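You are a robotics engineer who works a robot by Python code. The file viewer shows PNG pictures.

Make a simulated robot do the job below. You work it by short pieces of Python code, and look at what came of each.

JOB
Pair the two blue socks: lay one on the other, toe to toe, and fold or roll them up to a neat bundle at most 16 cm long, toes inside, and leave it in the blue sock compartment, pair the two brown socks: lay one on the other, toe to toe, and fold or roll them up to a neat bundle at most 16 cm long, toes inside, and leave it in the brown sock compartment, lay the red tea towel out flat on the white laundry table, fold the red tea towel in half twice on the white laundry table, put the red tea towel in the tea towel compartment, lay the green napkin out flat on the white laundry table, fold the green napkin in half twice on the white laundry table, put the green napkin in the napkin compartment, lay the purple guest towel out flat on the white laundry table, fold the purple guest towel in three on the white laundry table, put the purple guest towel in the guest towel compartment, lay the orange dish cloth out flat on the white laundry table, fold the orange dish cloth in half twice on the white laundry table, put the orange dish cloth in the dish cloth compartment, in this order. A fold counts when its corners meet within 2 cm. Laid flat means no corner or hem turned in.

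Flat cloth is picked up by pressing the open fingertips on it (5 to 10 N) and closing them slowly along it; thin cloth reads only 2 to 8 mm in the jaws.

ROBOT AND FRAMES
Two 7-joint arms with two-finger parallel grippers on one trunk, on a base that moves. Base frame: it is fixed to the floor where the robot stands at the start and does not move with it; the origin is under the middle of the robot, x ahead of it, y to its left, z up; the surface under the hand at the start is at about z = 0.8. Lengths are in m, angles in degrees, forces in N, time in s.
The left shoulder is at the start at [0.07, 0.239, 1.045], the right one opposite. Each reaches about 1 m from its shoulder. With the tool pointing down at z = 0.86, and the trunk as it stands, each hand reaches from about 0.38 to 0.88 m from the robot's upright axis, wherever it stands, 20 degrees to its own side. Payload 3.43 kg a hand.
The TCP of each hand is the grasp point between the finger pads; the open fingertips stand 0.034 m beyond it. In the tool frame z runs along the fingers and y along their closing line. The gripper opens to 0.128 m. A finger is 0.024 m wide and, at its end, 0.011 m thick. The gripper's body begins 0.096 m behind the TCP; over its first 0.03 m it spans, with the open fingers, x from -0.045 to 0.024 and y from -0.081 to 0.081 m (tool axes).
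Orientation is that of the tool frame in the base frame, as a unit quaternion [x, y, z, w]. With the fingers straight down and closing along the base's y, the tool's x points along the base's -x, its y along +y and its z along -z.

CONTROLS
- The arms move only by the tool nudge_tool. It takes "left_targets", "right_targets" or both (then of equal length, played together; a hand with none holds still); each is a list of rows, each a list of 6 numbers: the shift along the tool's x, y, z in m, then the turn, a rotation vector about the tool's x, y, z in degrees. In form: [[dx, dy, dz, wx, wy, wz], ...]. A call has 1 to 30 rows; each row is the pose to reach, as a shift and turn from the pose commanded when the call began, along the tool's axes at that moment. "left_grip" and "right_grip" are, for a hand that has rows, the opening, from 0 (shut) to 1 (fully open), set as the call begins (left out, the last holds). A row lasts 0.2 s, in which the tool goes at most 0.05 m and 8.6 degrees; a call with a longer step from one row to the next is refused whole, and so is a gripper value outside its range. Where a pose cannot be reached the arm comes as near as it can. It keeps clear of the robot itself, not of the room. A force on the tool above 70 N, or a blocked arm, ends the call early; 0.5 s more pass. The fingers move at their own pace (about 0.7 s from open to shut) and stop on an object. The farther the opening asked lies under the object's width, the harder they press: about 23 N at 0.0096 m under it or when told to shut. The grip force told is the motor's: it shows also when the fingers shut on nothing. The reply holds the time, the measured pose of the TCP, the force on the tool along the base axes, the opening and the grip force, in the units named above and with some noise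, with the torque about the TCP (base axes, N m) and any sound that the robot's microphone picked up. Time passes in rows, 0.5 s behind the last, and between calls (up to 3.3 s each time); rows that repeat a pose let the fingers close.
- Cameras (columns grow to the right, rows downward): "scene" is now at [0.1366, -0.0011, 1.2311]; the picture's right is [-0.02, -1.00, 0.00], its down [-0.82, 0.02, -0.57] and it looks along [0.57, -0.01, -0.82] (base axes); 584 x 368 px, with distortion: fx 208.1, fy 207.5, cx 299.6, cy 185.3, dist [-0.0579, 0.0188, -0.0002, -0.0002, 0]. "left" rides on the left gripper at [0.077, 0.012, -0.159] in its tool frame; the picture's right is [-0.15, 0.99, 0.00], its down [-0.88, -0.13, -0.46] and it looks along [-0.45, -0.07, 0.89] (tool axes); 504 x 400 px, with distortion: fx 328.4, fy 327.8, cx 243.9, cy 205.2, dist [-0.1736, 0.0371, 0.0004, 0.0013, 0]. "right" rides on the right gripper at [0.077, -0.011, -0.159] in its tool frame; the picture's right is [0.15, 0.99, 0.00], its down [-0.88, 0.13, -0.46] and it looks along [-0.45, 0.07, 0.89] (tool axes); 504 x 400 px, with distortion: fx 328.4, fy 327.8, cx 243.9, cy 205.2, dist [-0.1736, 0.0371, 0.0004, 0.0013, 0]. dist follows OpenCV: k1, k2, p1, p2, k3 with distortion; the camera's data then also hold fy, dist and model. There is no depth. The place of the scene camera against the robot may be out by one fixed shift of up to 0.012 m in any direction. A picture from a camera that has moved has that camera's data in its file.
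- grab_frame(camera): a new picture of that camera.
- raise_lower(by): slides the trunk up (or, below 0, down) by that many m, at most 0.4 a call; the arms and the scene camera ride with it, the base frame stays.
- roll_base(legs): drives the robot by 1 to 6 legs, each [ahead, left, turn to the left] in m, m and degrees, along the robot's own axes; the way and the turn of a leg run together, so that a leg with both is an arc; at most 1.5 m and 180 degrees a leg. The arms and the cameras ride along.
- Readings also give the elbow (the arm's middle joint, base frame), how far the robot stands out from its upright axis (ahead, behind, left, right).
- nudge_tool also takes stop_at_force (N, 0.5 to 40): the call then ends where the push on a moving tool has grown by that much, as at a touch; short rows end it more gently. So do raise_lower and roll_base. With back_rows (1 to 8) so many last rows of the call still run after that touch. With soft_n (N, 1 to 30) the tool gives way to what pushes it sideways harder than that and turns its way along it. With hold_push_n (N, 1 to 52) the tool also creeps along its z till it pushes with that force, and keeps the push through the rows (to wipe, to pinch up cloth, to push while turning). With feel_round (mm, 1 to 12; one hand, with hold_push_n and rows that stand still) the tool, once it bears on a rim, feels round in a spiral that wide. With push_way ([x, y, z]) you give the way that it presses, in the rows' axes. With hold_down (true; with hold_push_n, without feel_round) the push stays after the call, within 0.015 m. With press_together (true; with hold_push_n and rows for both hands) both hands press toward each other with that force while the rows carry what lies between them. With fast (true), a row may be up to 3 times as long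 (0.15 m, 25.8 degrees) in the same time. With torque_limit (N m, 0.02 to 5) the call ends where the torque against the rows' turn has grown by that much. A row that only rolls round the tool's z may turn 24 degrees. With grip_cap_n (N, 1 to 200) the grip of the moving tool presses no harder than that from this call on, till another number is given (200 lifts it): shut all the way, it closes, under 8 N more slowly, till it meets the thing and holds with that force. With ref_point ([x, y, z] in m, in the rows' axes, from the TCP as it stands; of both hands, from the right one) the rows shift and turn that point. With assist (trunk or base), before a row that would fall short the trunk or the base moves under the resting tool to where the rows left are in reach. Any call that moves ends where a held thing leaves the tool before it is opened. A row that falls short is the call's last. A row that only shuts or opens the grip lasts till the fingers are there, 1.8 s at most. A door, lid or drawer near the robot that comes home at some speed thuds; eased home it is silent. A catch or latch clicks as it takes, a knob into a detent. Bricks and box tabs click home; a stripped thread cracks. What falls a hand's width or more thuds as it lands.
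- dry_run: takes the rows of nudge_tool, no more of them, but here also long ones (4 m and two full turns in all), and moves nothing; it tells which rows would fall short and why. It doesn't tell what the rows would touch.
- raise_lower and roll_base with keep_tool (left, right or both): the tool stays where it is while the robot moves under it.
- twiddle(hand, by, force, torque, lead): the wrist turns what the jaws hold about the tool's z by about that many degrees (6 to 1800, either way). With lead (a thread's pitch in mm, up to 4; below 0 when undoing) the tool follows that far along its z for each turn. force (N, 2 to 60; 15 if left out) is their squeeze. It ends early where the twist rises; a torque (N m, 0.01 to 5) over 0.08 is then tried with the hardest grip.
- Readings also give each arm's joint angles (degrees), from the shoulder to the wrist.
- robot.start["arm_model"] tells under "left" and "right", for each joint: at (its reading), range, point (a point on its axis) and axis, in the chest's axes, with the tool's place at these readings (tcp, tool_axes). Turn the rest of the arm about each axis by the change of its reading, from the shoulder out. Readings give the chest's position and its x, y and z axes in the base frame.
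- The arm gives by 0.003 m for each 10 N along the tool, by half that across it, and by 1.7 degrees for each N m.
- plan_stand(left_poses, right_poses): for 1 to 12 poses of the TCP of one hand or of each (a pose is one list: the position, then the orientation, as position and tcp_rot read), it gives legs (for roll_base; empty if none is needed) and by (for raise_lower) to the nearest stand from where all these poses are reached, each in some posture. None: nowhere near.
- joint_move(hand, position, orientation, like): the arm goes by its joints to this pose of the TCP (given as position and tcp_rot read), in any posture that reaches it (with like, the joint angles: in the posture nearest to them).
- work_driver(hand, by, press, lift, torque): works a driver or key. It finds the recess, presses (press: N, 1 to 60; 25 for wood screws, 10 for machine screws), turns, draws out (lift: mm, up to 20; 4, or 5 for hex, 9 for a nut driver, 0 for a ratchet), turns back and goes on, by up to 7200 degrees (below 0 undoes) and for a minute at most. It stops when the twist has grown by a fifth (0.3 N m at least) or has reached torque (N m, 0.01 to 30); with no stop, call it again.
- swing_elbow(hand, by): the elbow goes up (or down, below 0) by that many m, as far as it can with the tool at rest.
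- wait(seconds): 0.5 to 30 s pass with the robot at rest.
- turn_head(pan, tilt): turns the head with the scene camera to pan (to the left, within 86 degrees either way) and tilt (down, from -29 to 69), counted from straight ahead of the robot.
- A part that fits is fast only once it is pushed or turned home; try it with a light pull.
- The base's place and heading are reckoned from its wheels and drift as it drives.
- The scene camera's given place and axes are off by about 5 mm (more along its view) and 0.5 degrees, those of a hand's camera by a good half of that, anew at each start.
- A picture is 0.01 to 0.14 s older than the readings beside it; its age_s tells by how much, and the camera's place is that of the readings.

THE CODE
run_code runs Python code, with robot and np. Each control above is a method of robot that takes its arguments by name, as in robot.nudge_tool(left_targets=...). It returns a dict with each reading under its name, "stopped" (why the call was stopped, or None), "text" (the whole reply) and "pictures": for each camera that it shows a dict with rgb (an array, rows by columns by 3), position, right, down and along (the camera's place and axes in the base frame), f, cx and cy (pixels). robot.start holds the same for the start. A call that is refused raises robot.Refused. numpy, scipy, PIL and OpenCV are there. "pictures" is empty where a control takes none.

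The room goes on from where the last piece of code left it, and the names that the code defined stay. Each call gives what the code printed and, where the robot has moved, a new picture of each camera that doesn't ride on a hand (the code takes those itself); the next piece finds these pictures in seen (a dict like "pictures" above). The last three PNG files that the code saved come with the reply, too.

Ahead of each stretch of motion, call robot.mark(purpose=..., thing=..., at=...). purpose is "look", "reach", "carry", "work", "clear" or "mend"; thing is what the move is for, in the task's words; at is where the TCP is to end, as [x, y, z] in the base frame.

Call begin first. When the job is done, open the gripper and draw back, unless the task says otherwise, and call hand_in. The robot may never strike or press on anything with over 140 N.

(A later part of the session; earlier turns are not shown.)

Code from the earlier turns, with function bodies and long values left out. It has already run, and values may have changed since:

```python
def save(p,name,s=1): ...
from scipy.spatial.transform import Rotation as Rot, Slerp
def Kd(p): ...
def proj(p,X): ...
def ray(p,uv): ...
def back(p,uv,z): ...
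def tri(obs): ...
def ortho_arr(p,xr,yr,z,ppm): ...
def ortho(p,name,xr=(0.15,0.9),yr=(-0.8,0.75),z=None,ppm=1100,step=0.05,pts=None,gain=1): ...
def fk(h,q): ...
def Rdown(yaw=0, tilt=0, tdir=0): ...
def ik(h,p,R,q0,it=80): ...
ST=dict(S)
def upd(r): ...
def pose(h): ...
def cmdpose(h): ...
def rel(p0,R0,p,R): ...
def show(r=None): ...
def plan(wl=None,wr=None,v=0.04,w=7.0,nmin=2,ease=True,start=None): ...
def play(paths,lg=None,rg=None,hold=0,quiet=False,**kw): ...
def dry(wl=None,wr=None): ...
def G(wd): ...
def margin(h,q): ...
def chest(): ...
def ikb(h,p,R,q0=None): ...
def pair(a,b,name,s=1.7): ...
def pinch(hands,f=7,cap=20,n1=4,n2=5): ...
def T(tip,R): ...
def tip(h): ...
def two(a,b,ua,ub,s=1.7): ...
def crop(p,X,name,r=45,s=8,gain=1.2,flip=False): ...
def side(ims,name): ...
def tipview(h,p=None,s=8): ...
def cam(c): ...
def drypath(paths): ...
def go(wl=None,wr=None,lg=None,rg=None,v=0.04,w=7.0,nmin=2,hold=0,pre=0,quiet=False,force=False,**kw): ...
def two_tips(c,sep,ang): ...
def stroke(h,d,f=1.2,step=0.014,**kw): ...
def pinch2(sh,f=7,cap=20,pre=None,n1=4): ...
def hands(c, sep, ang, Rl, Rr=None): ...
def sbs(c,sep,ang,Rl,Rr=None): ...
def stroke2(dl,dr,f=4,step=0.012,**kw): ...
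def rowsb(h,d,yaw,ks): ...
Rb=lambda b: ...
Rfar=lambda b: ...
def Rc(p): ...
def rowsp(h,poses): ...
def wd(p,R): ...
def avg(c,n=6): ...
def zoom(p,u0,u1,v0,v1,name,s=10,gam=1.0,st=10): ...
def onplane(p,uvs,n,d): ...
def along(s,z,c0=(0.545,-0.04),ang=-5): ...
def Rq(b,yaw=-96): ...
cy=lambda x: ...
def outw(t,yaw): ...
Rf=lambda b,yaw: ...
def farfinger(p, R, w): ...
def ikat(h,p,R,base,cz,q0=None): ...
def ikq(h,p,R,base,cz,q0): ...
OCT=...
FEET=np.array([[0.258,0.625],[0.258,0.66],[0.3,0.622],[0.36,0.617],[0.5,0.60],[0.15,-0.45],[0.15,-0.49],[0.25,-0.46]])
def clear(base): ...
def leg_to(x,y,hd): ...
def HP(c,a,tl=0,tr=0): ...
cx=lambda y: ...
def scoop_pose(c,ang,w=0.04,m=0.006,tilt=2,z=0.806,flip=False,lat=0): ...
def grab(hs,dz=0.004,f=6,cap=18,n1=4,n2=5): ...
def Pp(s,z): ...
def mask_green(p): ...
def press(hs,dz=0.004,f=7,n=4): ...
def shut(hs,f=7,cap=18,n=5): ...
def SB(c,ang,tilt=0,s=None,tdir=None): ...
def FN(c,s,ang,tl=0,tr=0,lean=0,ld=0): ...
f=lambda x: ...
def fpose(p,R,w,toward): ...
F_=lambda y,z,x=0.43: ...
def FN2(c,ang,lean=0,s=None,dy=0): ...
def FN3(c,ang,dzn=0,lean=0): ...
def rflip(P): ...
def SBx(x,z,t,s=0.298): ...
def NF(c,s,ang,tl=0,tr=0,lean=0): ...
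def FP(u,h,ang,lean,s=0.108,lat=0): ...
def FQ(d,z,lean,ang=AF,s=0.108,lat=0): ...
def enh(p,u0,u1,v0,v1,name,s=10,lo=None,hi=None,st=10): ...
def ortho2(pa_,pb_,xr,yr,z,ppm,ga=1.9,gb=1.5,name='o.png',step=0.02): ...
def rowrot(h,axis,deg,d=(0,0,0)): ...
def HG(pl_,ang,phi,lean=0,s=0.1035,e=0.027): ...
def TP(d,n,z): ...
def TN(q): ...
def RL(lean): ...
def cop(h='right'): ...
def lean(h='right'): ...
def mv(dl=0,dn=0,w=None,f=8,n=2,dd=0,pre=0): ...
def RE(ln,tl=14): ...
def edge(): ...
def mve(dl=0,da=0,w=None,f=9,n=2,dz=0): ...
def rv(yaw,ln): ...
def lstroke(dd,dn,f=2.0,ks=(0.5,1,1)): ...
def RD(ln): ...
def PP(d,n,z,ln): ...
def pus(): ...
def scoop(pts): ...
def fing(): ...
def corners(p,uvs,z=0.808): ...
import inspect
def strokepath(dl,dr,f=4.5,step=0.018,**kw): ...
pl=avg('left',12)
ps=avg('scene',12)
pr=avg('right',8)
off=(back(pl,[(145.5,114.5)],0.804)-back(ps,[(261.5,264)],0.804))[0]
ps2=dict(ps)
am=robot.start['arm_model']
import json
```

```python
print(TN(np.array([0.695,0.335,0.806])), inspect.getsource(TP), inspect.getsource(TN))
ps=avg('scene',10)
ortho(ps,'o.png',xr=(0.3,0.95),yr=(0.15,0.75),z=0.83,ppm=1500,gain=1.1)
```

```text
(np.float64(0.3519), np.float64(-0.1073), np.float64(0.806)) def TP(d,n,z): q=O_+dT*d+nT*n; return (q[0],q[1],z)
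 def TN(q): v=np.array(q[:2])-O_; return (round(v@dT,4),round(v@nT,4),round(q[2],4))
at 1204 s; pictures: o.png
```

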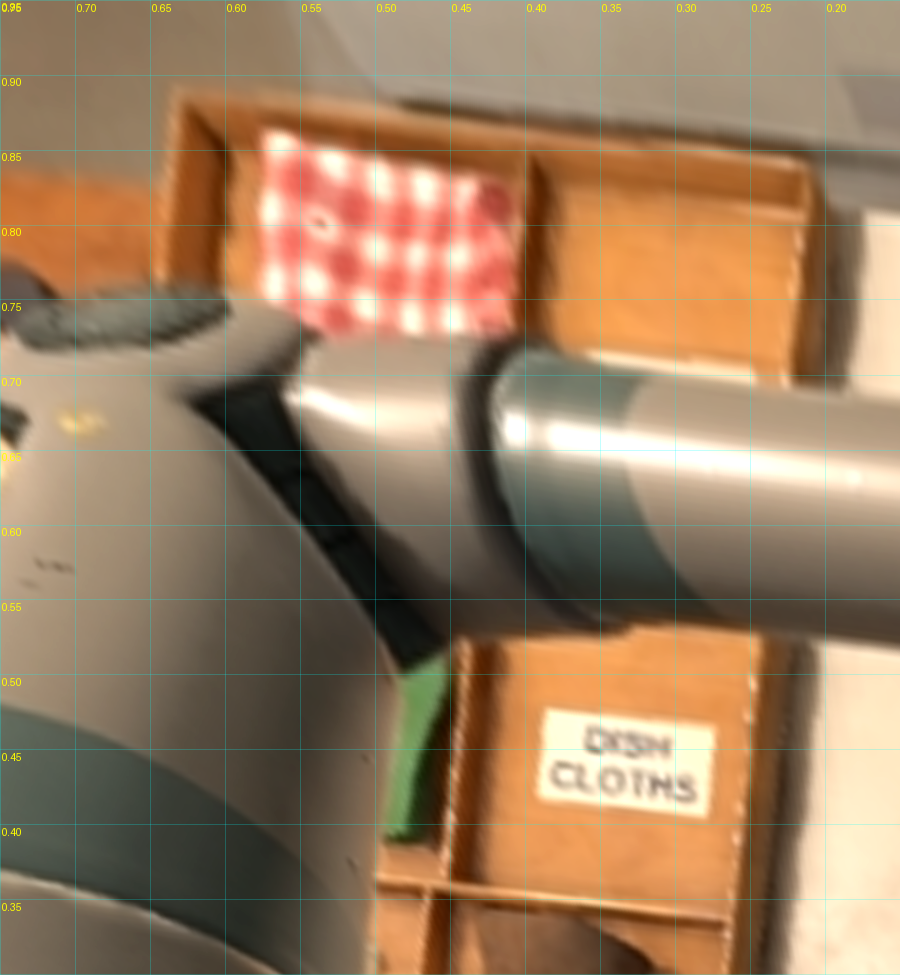

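```python
def PB(c,ang,tilt,s,psi=0):
    "both hands on one edge line; c = tip centre, ang = heading from the edge into the pack, tilt from vertical (90 = level), psi = in-plane lean"
    n=np.array([-np.sin(np.radians(ang)),np.cos(np.radians(ang)),0]); c=np.array(c,float)
    R=Rdown(ang-90,tilt,ang)
    if psi: R=R@Rot.from_euler('y',psi,degrees=True).as_matrix()
    return T(c+n*s/2,R),T(c-n*s/2,R)
qL,qR=ST['left_joint angles'],ST['right_joint angles']
def track(seq,base,cz,qL,qR):
    out=[]
    for L,R in seq:
        qL,eL,mL=ikq('left',*L,base,cz,qL); qR,eR,mR=ikq('right',*R,base,cz,qR); out.append((max(eL,eR),min(mL,mR)))
    return qL,qR,np.max([o[0] for o in out]),np.min([o[1] for o in out])
for bx in (-0.25,-0.3,-0.35,-0.4):
  for cz in (1.2,1.355):
    b=(bx,-0.141+(-0.087-bx)*0.1,-5.5)
    seq=[PB((0.19-0.045*k/8,-0.16,0.87-0.064*k/8),-5.5,80*k/8,0.18) for k in range(9)]
    a,c,e,m=track(seq,b,cz,qL,qR); print(bx,cz,np.round(a),np.round(c),round(e,4),round(m,1))
print('tray')
for opt,ang,n0 in (('CCW',84.1,-0.16),('CW',-95.9,-0.065)):
  for b in [(0.0,0.30,-5),(0,0.30,5),(0,0.30,15),(0,0.22,15),(0,0.22,25),(-0.02,0.36,10),(-0.02,0.36,-15)]:
    for cz in (1.2,1.35):
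      c0=np.array(TP(0.347,n0,0.825)); bb=np.array([b[0]+0.5*np.cos(np.radians(b[2])),b[1]+0.5*np.sin(np.radians(b[2])),0.95])
      seq=[PB(bb+(c0-bb)*k/10,b[2]+(ang-b[2])*k/10,30*max(0,k-7)/3,0.18) for k in range(11)]
      a,c,e,m=track(seq,b,cz,qL,qR); print(opt,b,cz,round(clear(b),3),np.round(a),np.round(c),round(e,4),round(m,1))
```

```text
-0.25 1.2 [  91.  -23. -147.  137.   46. -115.   91.] [  91.  -23. -147.  136. -134.  115.   90.] 0.1295 0.0
-0.25 1.355 [  32.   20. -127.  104.  -53. -114.   27.] [  61.   -7. -147.  107. -164.  115.   65.] 0.1349 0.0
-0.3 1.2 [  39.   26. -115.  130.  -54. -115.    5.] [  84.   -4. -147.  131. -164.  115.   66.] 0.1083 0.0
-0.3 1.355 [  34.   22. -121.  102.  -52. -106.   27.] [  63.   -6. -147.  105. -164.  115.   64.] 0.1163 0.0
-0.35 1.2 [  50.   25. -120.  127.  -43. -115.   14.] [  84.   -3. -147.  127. -164.  115.   66.] 0.0815 0.0
-0.35 1.355 [  35.   23. -115.  100.  -50.  -99.   26.] [  64.   -6. -147.  102. -164.  115.   64.] 0.1038 0.0
-0.4 1.2 [  53.   26. -118.  122.  -37. -108.   17.] [  85.   -3. -147.  122. -164.  115.   65.] 0.0609 0.0
-0.4 1.355 [  36.   24. -110.   96.  -49.  -92.   26.] [  66.   -6. -147.   98. -164.  113.   63.] 0.0999 0.0
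tray
CCW (0.0, 0.3, -5) 1.2 0.112 [  75.    3.  -91.   79.   68. -115.   75.] [  73.    8.  -74.   46.  -86.   71. -148.] 0.0004 0.0
CCW (0.0, 0.3, -5) 1.35 0.112 [  58.   -1.  -86.   65.   47. -108.   65.] [  65.   -5.  -71.   14.  -85.   63. -172.] 0.0056 0.0
CCW (0, 0.3, 5) 1.2 0.12 [  74.  -10.  -90.   68.   62. -114.   65.] [  71.   25.  -74.   63.  -87.   68. -139.] 0.0004 0.6
CCW (0, 0.3, 5) 1.35 0.12 [  59.  -14.  -89.   51.   45. -104.   57.] [  63.   18.  -79.   44.  -82.   57. -155.] 0.0004 8.6
CCW (0, 0.3, 15) 1.2 0.114 [  73.  -23.  -90.   56.   57. -112.   56.] [  68.   41.  -74.   75.  -86.   64. -133.] 0.0029 0.0
CCW (0, 0.3, 15) 1.35 0.114 [  57.  -23.  -90.   47.   40. -101.   51.] [  60.   35.  -80.   60.  -81.   52. -146.] 0.0211 0.0
CCW (0, 0.22, 15) 1.2 0.184 [  74.  -12.  -91.   69.   60. -112.   58.] [  69.   33.  -75.   72.  -90.   63. -127.] 0.0005 2.6
CCW (0, 0.22, 15) 1.35 0.184 [  59.  -16.  -91.   52.   43. -102.   51.] [  61.   27.  -80.   56.  -85.   52. -141.] 0.0004 7.2
CCW (0, 0.22, 25) 1.2 0.172 [  72.  -23.  -90.   61.   53. -111.   50.] [  67.   49.  -75.   82.  -89.   60. -122.] 0.009 0.0
CCW (0, 0.22, 25) 1.35 0.172 [  54.  -23.  -86.   50.   31. -101.   43.] [  59.   43.  -82.   68.  -84.   46. -134.] 0.0255 0.0
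CCW (-0.02, 0.36, 10) 1.2 0.08 [  73.  -23.  -88.   53.   56. -110.   57.] [  69.   36.  -73.   64.  -83.   68. -144.] 0.0229 0.0
CCW (-0.02, 0.36, 10) 1.35 0.08 [ 61. -23. -95.  43.  49. -97.  56.] [  62.   29.  -77.   46.  -78.   58. -160.] 0.0444 0.0
CCW (-0.02, 0.36, -15) 1.2 0.079 [  75.    7.  -89.   76.   70. -115.   77.] [  78.  -16.  -70.    3.  -83.   76. -172.] 0.0206 0.0
CCW (-0.02, 0.36, -15) 1.35 0.079 [  59.    3.  -83.   61.   49. -108.   67.] [  67.  -15.  -74.    3.  -81.   64. -172.] 0.0695 0.0
CW (0.0, 0.3, -5) 1.2 0.112 [  70.   23.  -67.   50.   94.  -79. -161.] [  75.  -23.  -90.   45. -115.  111.   68.] 0.0149 0.0
CW (0.0, 0.3, -5) 1.35 0.112 [  61.   16.  -64.   35.   90.  -69. -172.] [  61.  -23.  -90.   38. -129.   99.   65.] 0.0378 0.0
CW (0, 0.3, 5) 1.2 0.12 [  74.    3.  -64.   27.   90.  -81. -172.] [  79.  -11.  -96.   54. -104.  110.   77.] 0.0042 0.0
CW (0, 0.3, 5) 1.35 0.12 [  64.    4.  -70.   30.   90.  -67. -172.] [  63.  -19.  -92.   31. -122.   99.   65.] 0.0416 0.0
CW (0, 0.3, 15) 1.2 0.114 [  75.   -9.  -68.   24.   90.  -78. -172.] [  78.    4.  -93.   69. -101.  112.   86.] 0.0359 0.0
CW (0, 0.3, 15) 1.35 0.114 [  67.  -16.  -71.    4.   95.  -69. -172.] [  63.   -1.  -89.   52. -119.  104.   77.] 0.1049 0.0
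CW (0, 0.22, 15) 1.2 0.184 [  74.   -1.  -67.   30.   90.  -80. -172.] [  78.  -10.  -94.   49. -102.  110.   80.] 0.042 0.0
CW (0, 0.22, 15) 1.35 0.184 [  67.  -11.  -70.    3.   96.  -72. -172.] [  64.  -23.  -90.   13. -120.   96.   62.] 0.1214 0.0
CW (0, 0.22, 25) 1.2 0.172 [  78.  -21.  -67.    2.   92.  -81. -172.] [ 78.   6. -92.  64. -99. 112.  90.] 0.1068 0.0
CW (0, 0.22, 25) 1.35 0.172 [  67.  -21.  -72.    2.   94.  -70. -172.] [  63.    0.  -87.   47. -117.  104.   80.] 0.1523 0.0
CW (-0.02, 0.36, 10) 1.2 0.08 [  75.  -10.  -68.   19.   91.  -77. -167.] [  78.    4.  -94.   69. -103.  111.   81.] 0.0609 3.9
CW (-0.02, 0.36, 10) 1.35 0.08 [  67.  -16.  -70.    2.   95.  -67. -172.] [  64.   -1.  -90.   52. -120.  103.   72.] 0.1006 0.0
CW (-0.02, 0.36, -15) 1.2 0.079 [  68.   32.  -65.   56.   94.  -76. -154.] [  72.  -23.  -86.   49. -123.  112.   63.] 0.0448 0.0
CW (-0.02, 0.36, -15) 1.35 0.079 [  62.   22.  -70.   34.  100.  -66. -172.] [  58.  -23.  -86.   42. -138.  100.   59.] 0.0634 0.0
at 1204 s; pictures: none, as the robot has not moved
```

```python
def asif(pose_,base,cz):
    "world pose at a future stand -> the same pose relative to the present stand"
    b=ST['robot x, y, heading']; c=ST['chest position'][2]
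    A=Rot.from_euler('z',b[2]-base[2],degrees=True).as_matrix()
    p=A@(np.array(pose_[0])-np.array([base[0],base[1],cz]))+np.array([b[0],b[1],c])
    return p,A@pose_[1]
def drytxt(seq):
    a={}
    for i,h in enumerate(('left','right')):
        if seq[0][i] is None: continue
        p0,R0=cmdpose(h); a[h+'_targets']=[rel(p0,R0,*s[i]) for s in seq]
    return robot.dry_run(**a)['text']
for base in [(-0.35,-0.115,-5.5),(-0.45,-0.105,-5.5),(-0.55,-0.095,-5.5),(-0.35,-0.115,-25),(-0.4,-0.2,-5.5),(-0.4,-0.25,5),(-0.4,0.0,-30)]:
    seq=[]
    for k in range(9):
        L,R=PB((0.19-0.045*min(k,4)/4,-0.16,0.87-0.064*min(k,4)/4),-5.5,10*k,0.18); seq.append((asif(L,base,1.355),asif(R,base,1.355)))
    print(base,drytxt(seq)[:420],'\n')
```

```text
(-0.35, -0.115, -5.5) right hand would fall short: row 6, 7, 8, 9 (row 6: joint 3, 5 at its end (1 is at the shoulder); short by 0.007 m and 10.0 degrees; another posture of the arm reaches the last pose; with assist the robot looks for a place from which the rows are in reach) 

(-0.45, -0.105, -5.5) right hand would fall short: row 6, 7, 8, 9 (row 6: joint 3, 5 at its end (1 is at the shoulder); short by 0.005 m and 6.0 degrees; another posture of the arm reaches the last pose; with assist the robot looks for a place from which the rows are in reach) 

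(-0.55, -0.095, -5.5) right hand would fall short: row 7, 8, 9 (row 7: joint 3, 5 at its end (1 is at the shoulder); short by 0.008 m and 12.0 degrees; another posture of the arm reaches the last pose; with assist the robot looks for a place from which the rows are in reach) 

(-0.35, -0.115, -25) right hand would fall short: row 6, 7, 8, 9 (row 6: joint 3, 5 at its end (1 is at the shoulder); short by 0.005 m and 6.0 degrees; another posture of the arm reaches the last pose; with assist the robot looks for a place from which the rows are in reach) 

(-0.4, -0.2, -5.5) right hand would fall short: row 7, 8, 9 (row 7: joint 3, 5 at its end (1 is at the shoulder); short by 0.004 m and 5.0 degrees; another posture of the arm reaches the last pose; with assist the robot looks for a place from which the rows are in reach) 

(-0.4, -0.25, 5) right hand would fall short: row 8, 9 (row 8: joint 3, 5 at its end (1 is at the shoulder); short by 0.005 m and 7.0 degrees; another posture of the arm reaches the last pose; with assist the robot looks for a place from which the rows are in reach) 

(-0.4, 0.0, -30) right hand would fall short: row 5, 6, 7, 8, 9 (row 5: joint 5 at its end (1 is at the shoulder); short by 0.005 m and 2.0 degrees; another posture of the arm reaches the last pose; with assist the robot looks for a place from which the rows are in reach)
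at 1204 s; pictures: scene
```

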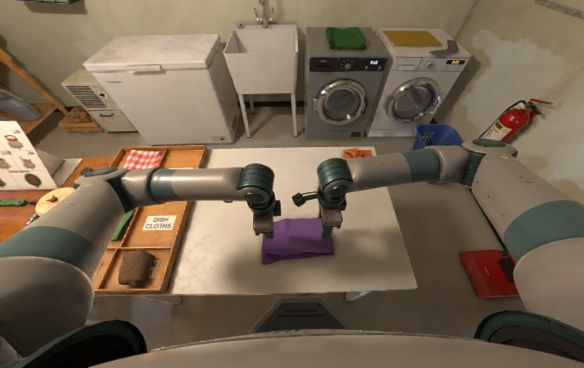

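```python
import re
def edge_x(y): return 0.149+(y+0.12)*0.0963
res=[]
for bx in (-0.25,-0.32,-0.39):
  for yc in (-0.16,-0.08):
    for hd in (-5.5,5,15):
      for psi in (0,-12,12):
        base=(bx,-0.141,hd); seq=[]
        for k in range(8):
            L,R=PB((edge_x(yc)+0.04*(1-min(k,4)/4),yc,0.87-0.064*min(k,4)/4),-5.5,10*k,0.18,psi*min(k,4)/4); seq.append((asif(L,base,1.355),asif(R,base,1.355)))
        t=drytxt(seq); m=re.findall(r'(left|right) hand would fall short: row (\d+)',t)
        res.append((bx,yc,hd,psi,[(a,(int(b)-2)*10) for a,b in m]))
for x in res: print(x)
print(PB((0,0,0),0,60,0.18,12)[0][1][:,2])
```

```text
(-0.25, -0.16, -5.5, 0, [('right', 30)])
(-0.25, -0.16, -5.5, -12, [('right', 50)])
(-0.25, -0.16, -5.5, 12, [('right', 20)])
(-0.25, -0.16, 5, 0, [('right', 30)])
(-0.25, -0.16, 5, -12, [('right', 50)])
(-0.25, -0.16, 5, 12, [('right', 20)])
(-0.25, -0.16, 15, 0, [('right', 30)])
(-0.25, -0.16, 15, -12, [('right', 40)])
(-0.25, -0.16, 15, 12, [('right', 20)])
(-0.25, -0.08, -5.5, 0, [('right', 50)])
(-0.25, -0.08, -5.5, -12, [('right', 50)])
(-0.25, -0.08, -5.5, 12, [('right', 30)])
(-0.25, -0.08, 5, 0, [('right', 50)])
(-0.25, -0.08, 5, -12, [('right', 50)])
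(-0.25, -0.08, 5, 12, [('right', 30)])
(-0.25, -0.08, 15, 0, [('right', 50)])
(-0.25, -0.08, 15, -12, [('right', 50)])
(-0.25, -0.08, 15, 12, [('right', 30)])
(-0.32, -0.16, -5.5, 0, [('right', 40)])
(-0.32, -0.16, -5.5, -12, [('right', 60)])
(-0.32, -0.16, -5.5, 12, [('right', 30)])
(-0.32, -0.16, 5, 0, [('right', 40)])
(-0.32, -0.16, 5, -12, [('right', 50)])
(-0.32, -0.16, 5, 12, [('right', 20)])
(-0.32, -0.16, 15, 0, [('right', 30)])
(-0.32, -0.16, 15, -12, [('right', 50)])
(-0.32, -0.16, 15, 12, [('right', 20)])
(-0.32, -0.08, -5.5, 0, [('right', 50)])
(-0.32, -0.08, -5.5, -12, [('right', 60)])
(-0.32, -0.08, -5.5, 12, [('right', 30)])
(-0.32, -0.08, 5, 0, [('right', 60)])
(-0.32, -0.08, 5, -12, [('right', 60)])
(-0.32, -0.08, 5, 12, [('right', 30)])
(-0.32, -0.08, 15, 0, [('right', 50)])
(-0.32, -0.08, 15, -12, [('right', 60)])
(-0.32, -0.08, 15, 12, [('right', 30)])
(-0.39, -0.16, -5.5, 0, [('right', 40)])
(-0.39, -0.16, -5.5, -12, [('right', 60)])
(-0.39, -0.16, -5.5, 12, [('right', 30)])
(-0.39, -0.16, 5, 0, [('right', 40)])
(-0.39, -0.16, 5, -12, [])
(-0.39, -0.16, 5, 12, [('right', 30)])
(-0.39, -0.16, 15, 0, [('right', 30)])
(-0.39, -0.16, 15, -12, [('right', 60)])
(-0.39, -0.16, 15, 12, [('right', 20)])
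(-0.39, -0.08, -5.5, 0, [('right', 50)])
(-0.39, -0.08, -5.5, -12, [])
(-0.39, -0.08, -5.5, 12, [('right', 30)])
(-0.39, -0.08, 5, 0, [('right', 60)])
(-0.39, -0.08, 5, -12, [])
(-0.39, -0.08, 5, 12, [('right', 30)])
(-0.39, -0.08, 15, 0, [('right', 60)])
(-0.39, -0.08, 15, -12, [])
(-0.39, -0.08, 15, 12, [('right', 30)])
[ 0.8471  0.2079 -0.4891]
at 1204 s; pictures: scene
```

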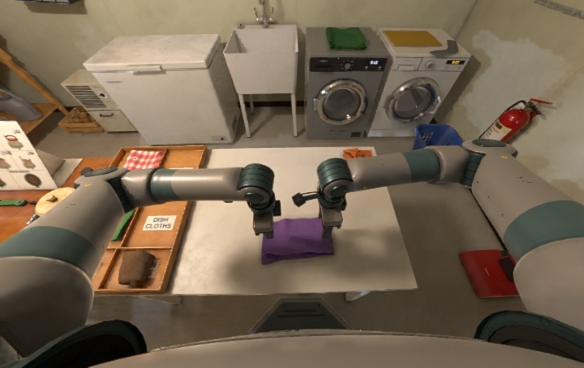

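```python
robot.mark(purpose='work',thing='purple guest towel: smooth the fold',at=[0.268,-0.065,0.846])
Rl=Rdown(-90)
wl=[T((0.290,-0.069,0.850),Rl),T((0.281,-0.067,0.832),Rl),T((0.273,-0.0655,0.823),Rl),T((0.2685,-0.0645,0.8165),Rl)]
r=go(wl,None,lg=0.0,v=0.016,grip_cap_n=15)
r=press(['left'],0.004,6,4)
pl=avg('left',6); zoom(pl,150,450,70,250,'z.png',s=5,gam=0.7)
print(tip('left'))
```

```text
t 1206.4 stopped: None | chest [-0.0812, -0.1401, 1.3553] base [-0.0872, -0.1408, -6.8]
  left [0.2678, -0.0672, 0.8511] q [0.707, 0.707, -0.002, -0.003] F [1.4, 0.5, 1.0] w 0.0 gf 4.2 J [47.2, 34.1, -92.3, 128.5, 46.1, -91.7, 11.1]
  right [0.319, -0.2607, 0.9288] q [0.725, 0.688, -0.003, 0.0] F [-0.2, -0.1, -0.2] w 0.0596 gf 0.0 J [65.7, 27.7, -95.4, 123.9, -117.3, 88.7, 3.9]
  >> left joints allow a turn about the tool's z of: [220.0, -190.0]
left [ 0.2677 -0.0659  0.8445] F [ 0.  -0.1  4.8] mean [ 0.36 -0.23  3.86] tq [-0.01 -0.03  0.01] centre of pressure 0.0062 -0.0014 zaxis [-0.0057 -0.0028 -1.    ]
[ 0.2675 -0.066   0.8105]
at 1207 s; pictures: scene, z.png
```

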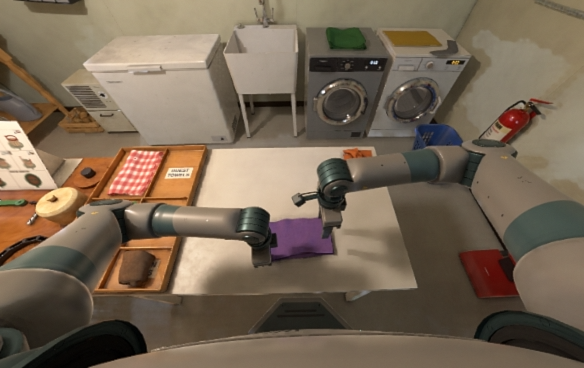

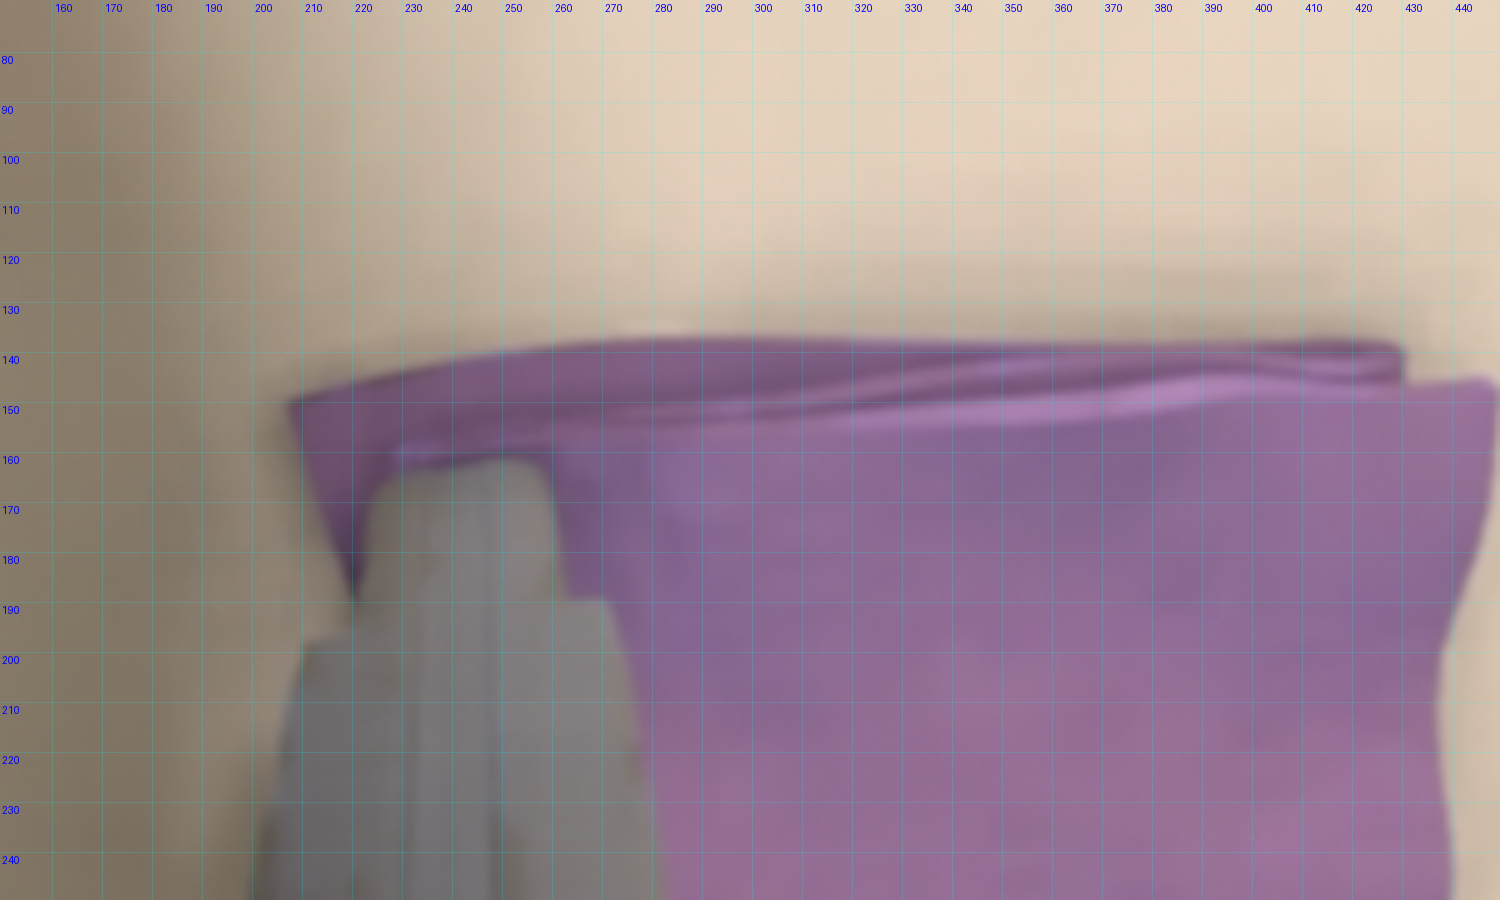

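```python
print('pressed',back(pl,[(207,150)],0.804).round(4),back(pl,[(227,159)],0.809).round(4),back(pl,[(431,141)],0.808).round(4),back(pl,[(449,146)],0.815).round(4))
t0=tip('left')
r=go([T(t0+[0,0,0.02],Rl),T((0.295,-0.075,0.86),Rdown(-92)),T((0.318,-0.084,0.865),Rdown(-93))],None,v=0.025)
pl=avg('left',10); ps=avg('scene',10); zoom(pl,110,380,85,220,'z.png',s=6,gam=0.7)
zoom(ps,255,345,210,270,'z3.png',s=14,gam=0.6)
```

```text
pressed [[ 0.2493 -0.0438  0.804 ]] [[ 0.2612 -0.0499  0.809 ]] [[ 0.3916 -0.0551  0.808 ]] [[ 0.4005 -0.0572  0.815 ]]
t 1208.9 stopped: None | chest [-0.0817, -0.1409, 1.3558] base [-0.0873, -0.1408, -6.8]
  left [0.3188, -0.0833, 0.8991] q [0.724, 0.69, 0.001, -0.001] F [0.6, 0.2, -0.1] w 0.0 gf 3.9 J [53.8, 32.1, -87.8, 126.3, 55.0, -94.2, 6.4]
  right [0.319, -0.2608, 0.9288] q [0.725, 0.688, -0.002, 0.0] F [0.2, 0.0, 0.0] w 0.0596 gf 0.0 J [65.7, 27.7, -95.4, 124.0, -117.3, 88.7, 4.0]
  >> left joints allow a turn about the tool's z of: [210.0, -180.0]
at 1209 s; pictures: scene, z.png, z3.png
```

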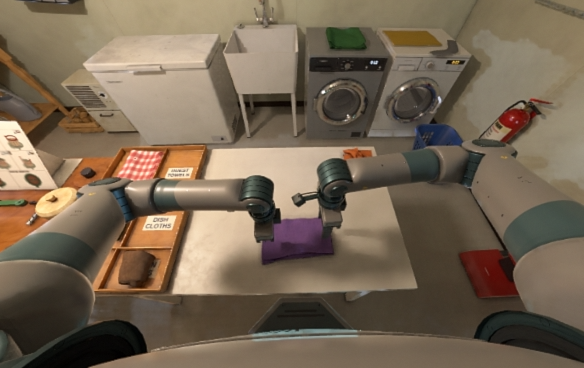

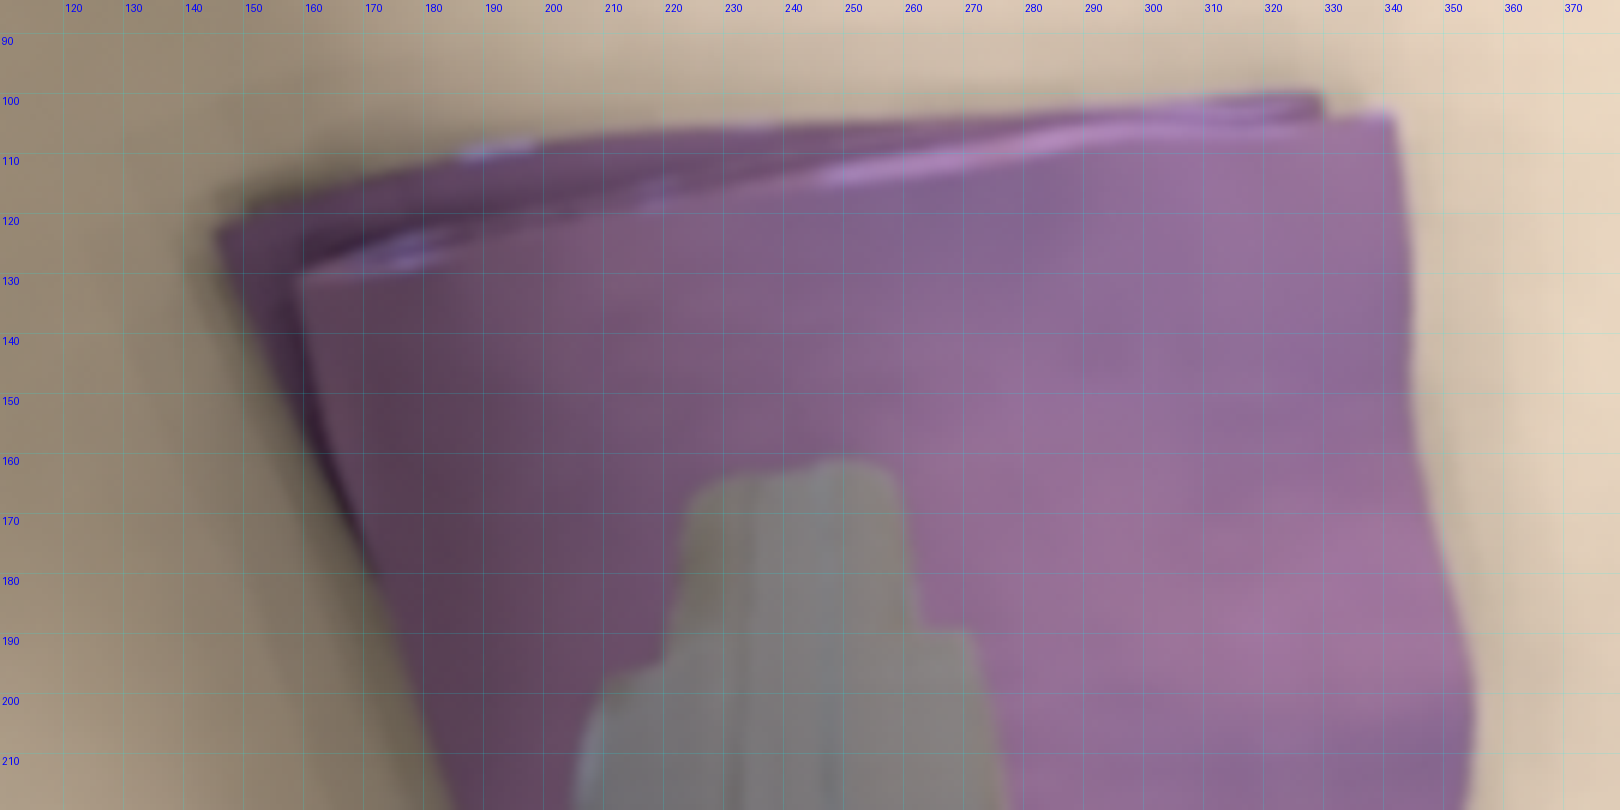

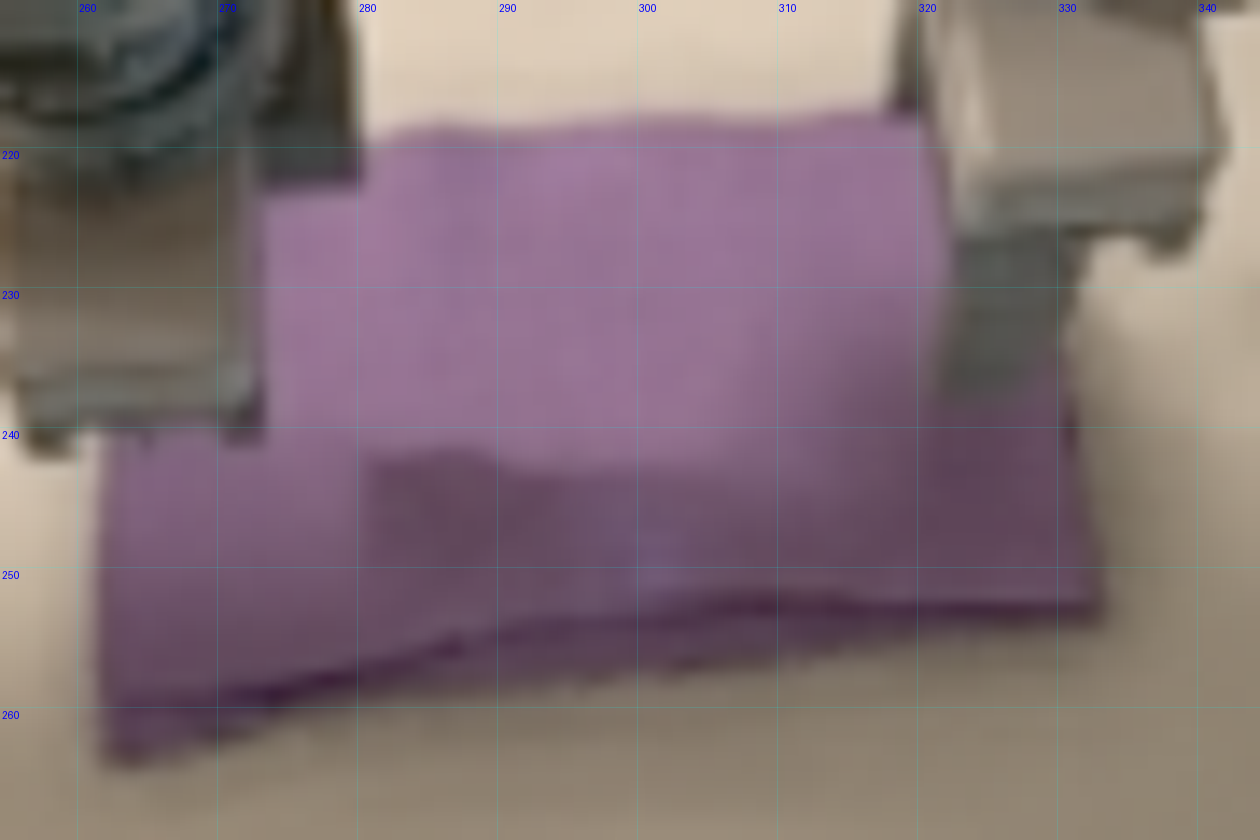

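```python
a=back(pl,[(145,123)],0.804)[0]; b=back(pl,[(159,130)],0.812)[0]; c=back(pl,[(330,101)],0.808)[0]; d=back(pl,[(341.5,103)],0.815)[0]
print(a.round(4),b.round(4),np.linalg.norm((a-b)[:2]).round(4),'|',c.round(4),d.round(4),np.linalg.norm((c-d)[:2]).round(4))
pr=avg('right',8)
ortho2(pl,pr,(0.2,0.44),(-0.34,-0.02),0.812,2600,1.4,1.4)
zoom(pr,150,350,100,220,'z2.png',s=7,gam=0.6)
```

```text
[ 0.2498 -0.0438  0.804 ] [ 0.2616 -0.0502  0.812 ] 0.0134 | [ 0.3925 -0.0542  0.808 ] [ 0.3992 -0.0557  0.815 ] 0.0069
at 1209 s; pictures: o.png, z2.png
```

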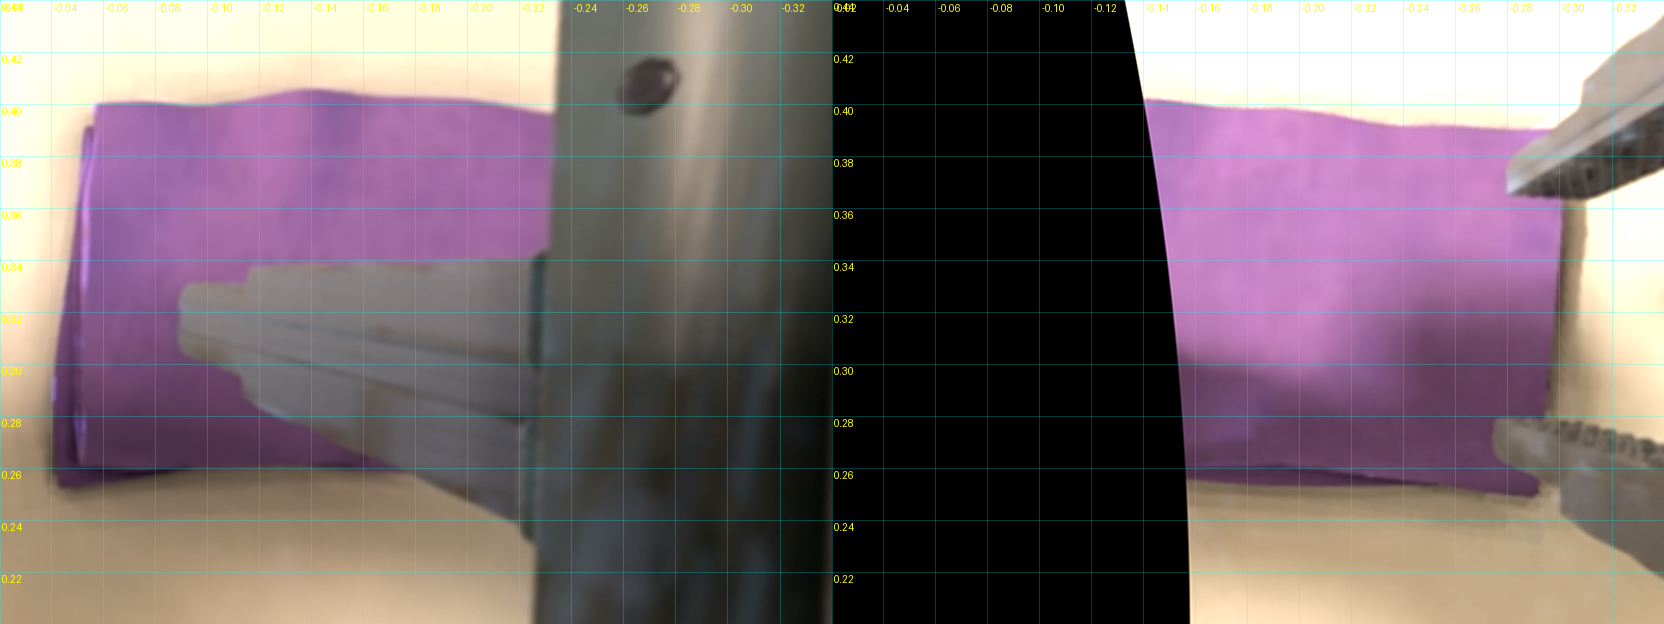

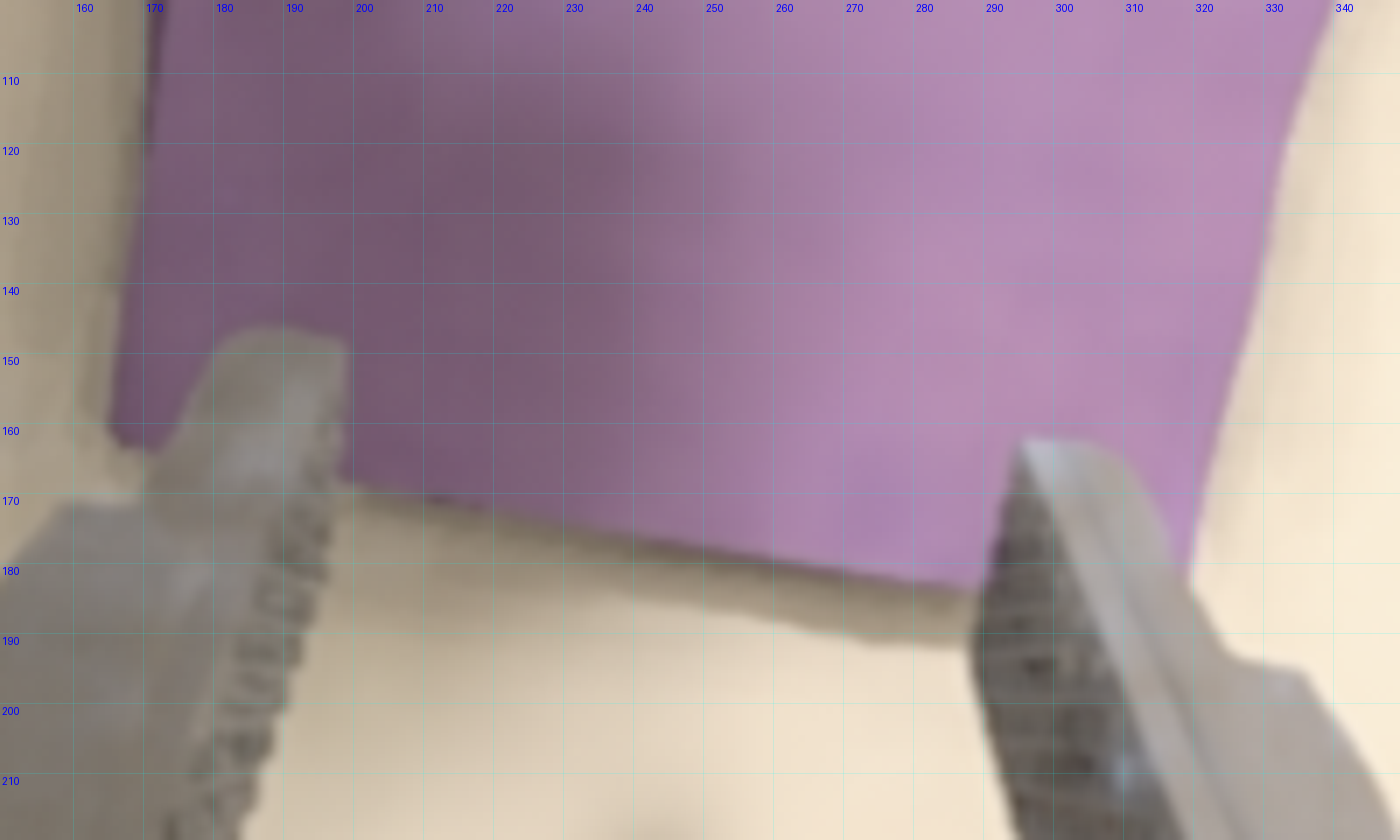

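```python
robot.mark(purpose='reach',thing='purple guest towel',at=[0.338,-0.082,0.846])
leg=leg_to(-0.32,-0.135,0.0); print(leg)
r=upd(robot.roll_base(legs=[leg],keep_tool='both')); show(r)
pl=avg('left',6); pr=avg('right',6); ps=avg('scene',8)
ortho2(pl,pr,(0.1,0.44),(-0.34,-0.02),0.803,2400,1.4,1.4)
ortho(ps,'o2.png',xr=(0.05,0.5),yr=(-0.4,0.1),z=0.801,ppm=2000,gain=1.3,step=0.02)
```

```text
[-0.23277097327981502, -0.00801550557095381, 6.8]
t 1214.4 stopped: None | chest [-0.317, -0.1341, 1.3525] base [-0.3235, -0.1354, -0.2]
  left [0.3149, -0.0842, 0.8972] q [0.725, 0.689, -0.001, -0.001] F [-0.1, 0.6, 0.2] w 0.0 gf 4.6 J [64.9, 16.9, -83.2, 79.9, 66.4, -84.9, -30.4]
  right [0.3147, -0.2617, 0.9278] q [0.724, 0.69, -0.001, 0.0] F [-0.5, 0.2, 0.1] w 0.0596 gf 0.1 J [71.5, 26.9, -89.8, 87.2, -106.4, 81.0, -25.6]
at 1214 s; pictures: scene, o.png, o2.png
```

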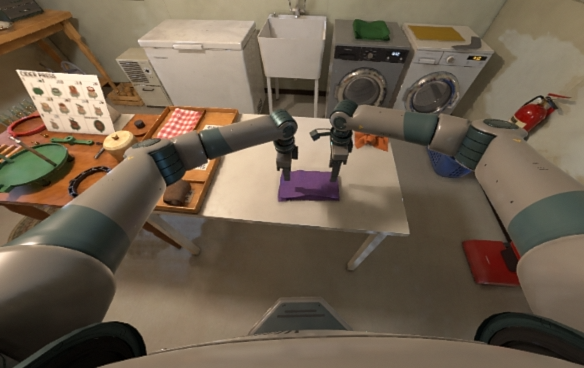

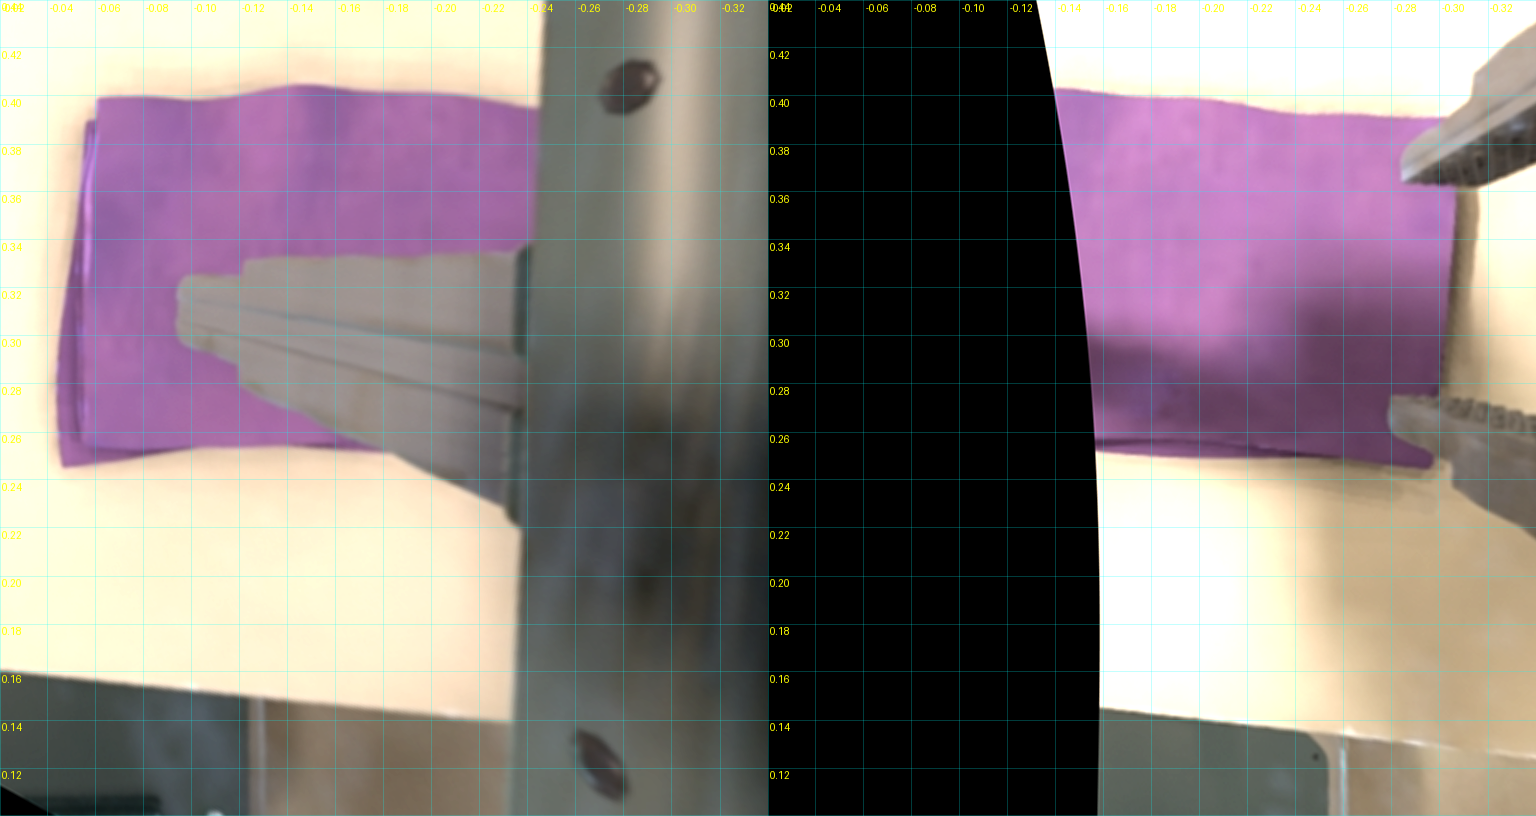

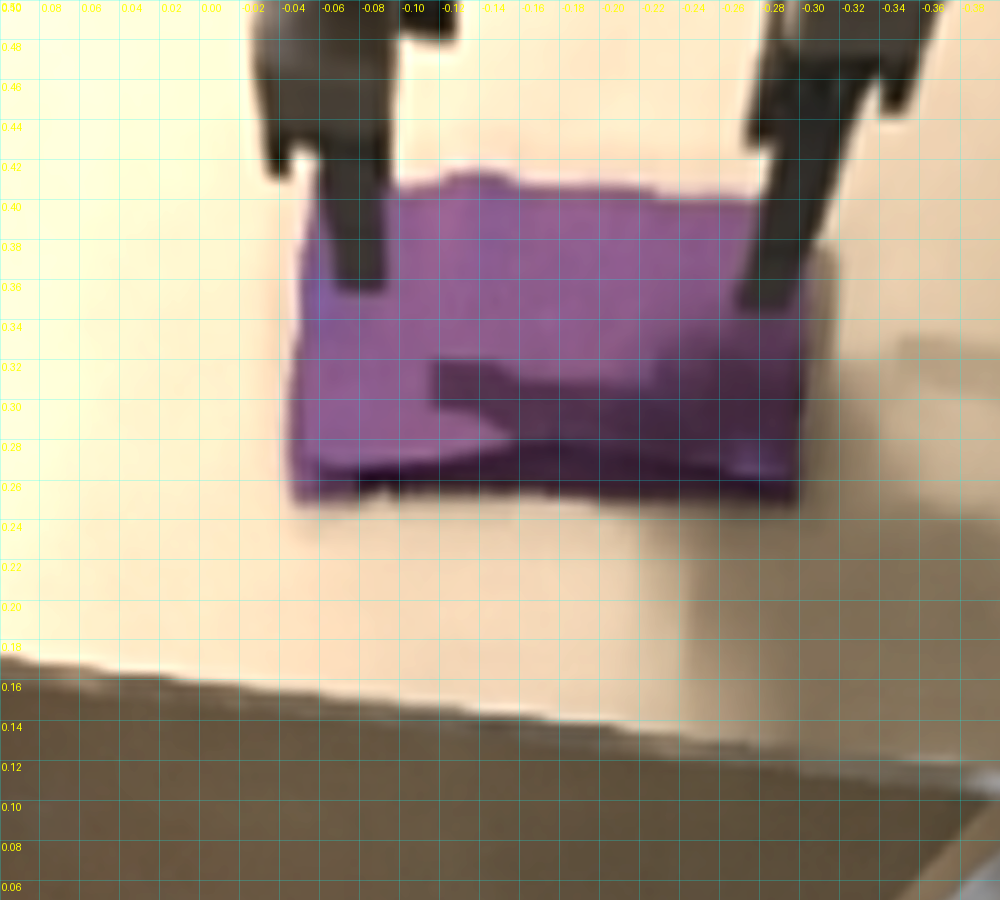

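```python
def edge_x(y): return 0.148+(y+0.12)*0.10
Rr_=Rdown(-92.5)
wl=[T((0.335,-0.081,0.84),Rr_),T((0.338,-0.081,0.817),Rr_)]; wr=[T((0.328,-0.266,0.85),Rr_),T((0.331,-0.266,0.817),Rr_)]
r=go(wl,wr,lg=G(0.06),rg=G(0.06),v=0.02,nmin=5,grip_cap_n=20)
r=press(['left','right'],0.004,5,4)
robot.mark(purpose='carry',thing='purple guest towel',at=[0.21,-0.02,0.845])
r=stroke2((-0.1285,0.056,-3),(-0.138,0.056,-3),f=5,step=0.014)
pl=avg('left',6); pr=avg('right',6); ps=avg('scene',8); pair(pl,pr,'p.png')
ortho2(pl,pr,(0.06,0.3),(-0.28,0.05),0.806,2400,1.4,1.4)
```

```text
t 1215.9 stopped: None | chest [-0.317, -0.1341, 1.3525] base [-0.3234, -0.1354, -0.2]
  left [0.3379, -0.0814, 0.8516] q [0.722, 0.692, -0.001, 0.001] F [-0.5, 0.1, 0.6] w 0.0603 gf 0.0 J [62.5, 13.9, -83.6, 69.6, 64.9, -80.1, -36.2]
  right [0.3324, -0.2652, 0.8525] q [0.724, 0.69, -0.001, 0.0] F [0.0, -0.7, 0.8] w 0.0596 gf 0.1 J [66.4, 23.5, -91.4, 76.2, -109.1, 74.6, -31.5]
  >> left joints allow a turn about the tool's z of: [140.0, -250.0] / right joints allow a turn about the tool's z of: [230.0, -140.0]
left [ 0.3381 -0.0813  0.8456] F [0.1 0.9 3.9] mean [-0.48  0.02  3.53] tq [0.04 0.01 0.01] centre of pressure -0.0034 0.0024 zaxis [-0.0001 -0.0028 -1.    ]
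right [ 0.3315 -0.2654  0.8455] F [ 0.  -1.4  5.1] mean [ 0.06 -0.62  3.77] tq [-0.06  0.07  0.  ] centre of pressure -0.0137 -0.0024 zaxis [ 0.0014  0.0014 -1.    ]
t 1219.8 stopped: None | chest [-0.3157, -0.1333, 1.353] base [-0.3235, -0.1354, -0.2]
  left [0.2108, -0.0246, 0.8452] q [0.739, 0.674, -0.001, 0.003] F [2.5, -0.6, 6.1] w 0.0602 gf 0.0 J [56.4, 28.7, -85.5, 99.8, 58.6, -83.0, -23.5]
  right [0.1951, -0.2108, 0.8448] q [0.742, 0.671, 0.001, 0.0] F [1.8, -0.1, 4.3] w 0.0597 gf 0.0 J [61.6, 25.4, -94.2, 100.8, -119.0, 79.3, -5.2]
  >> left joints allow a turn about the tool's z of: [160.0, -240.0] / right joints allow a turn about the tool's z of: [220.0, -180.0]
at 1220 s; pictures: scene, p.png, o.png
```

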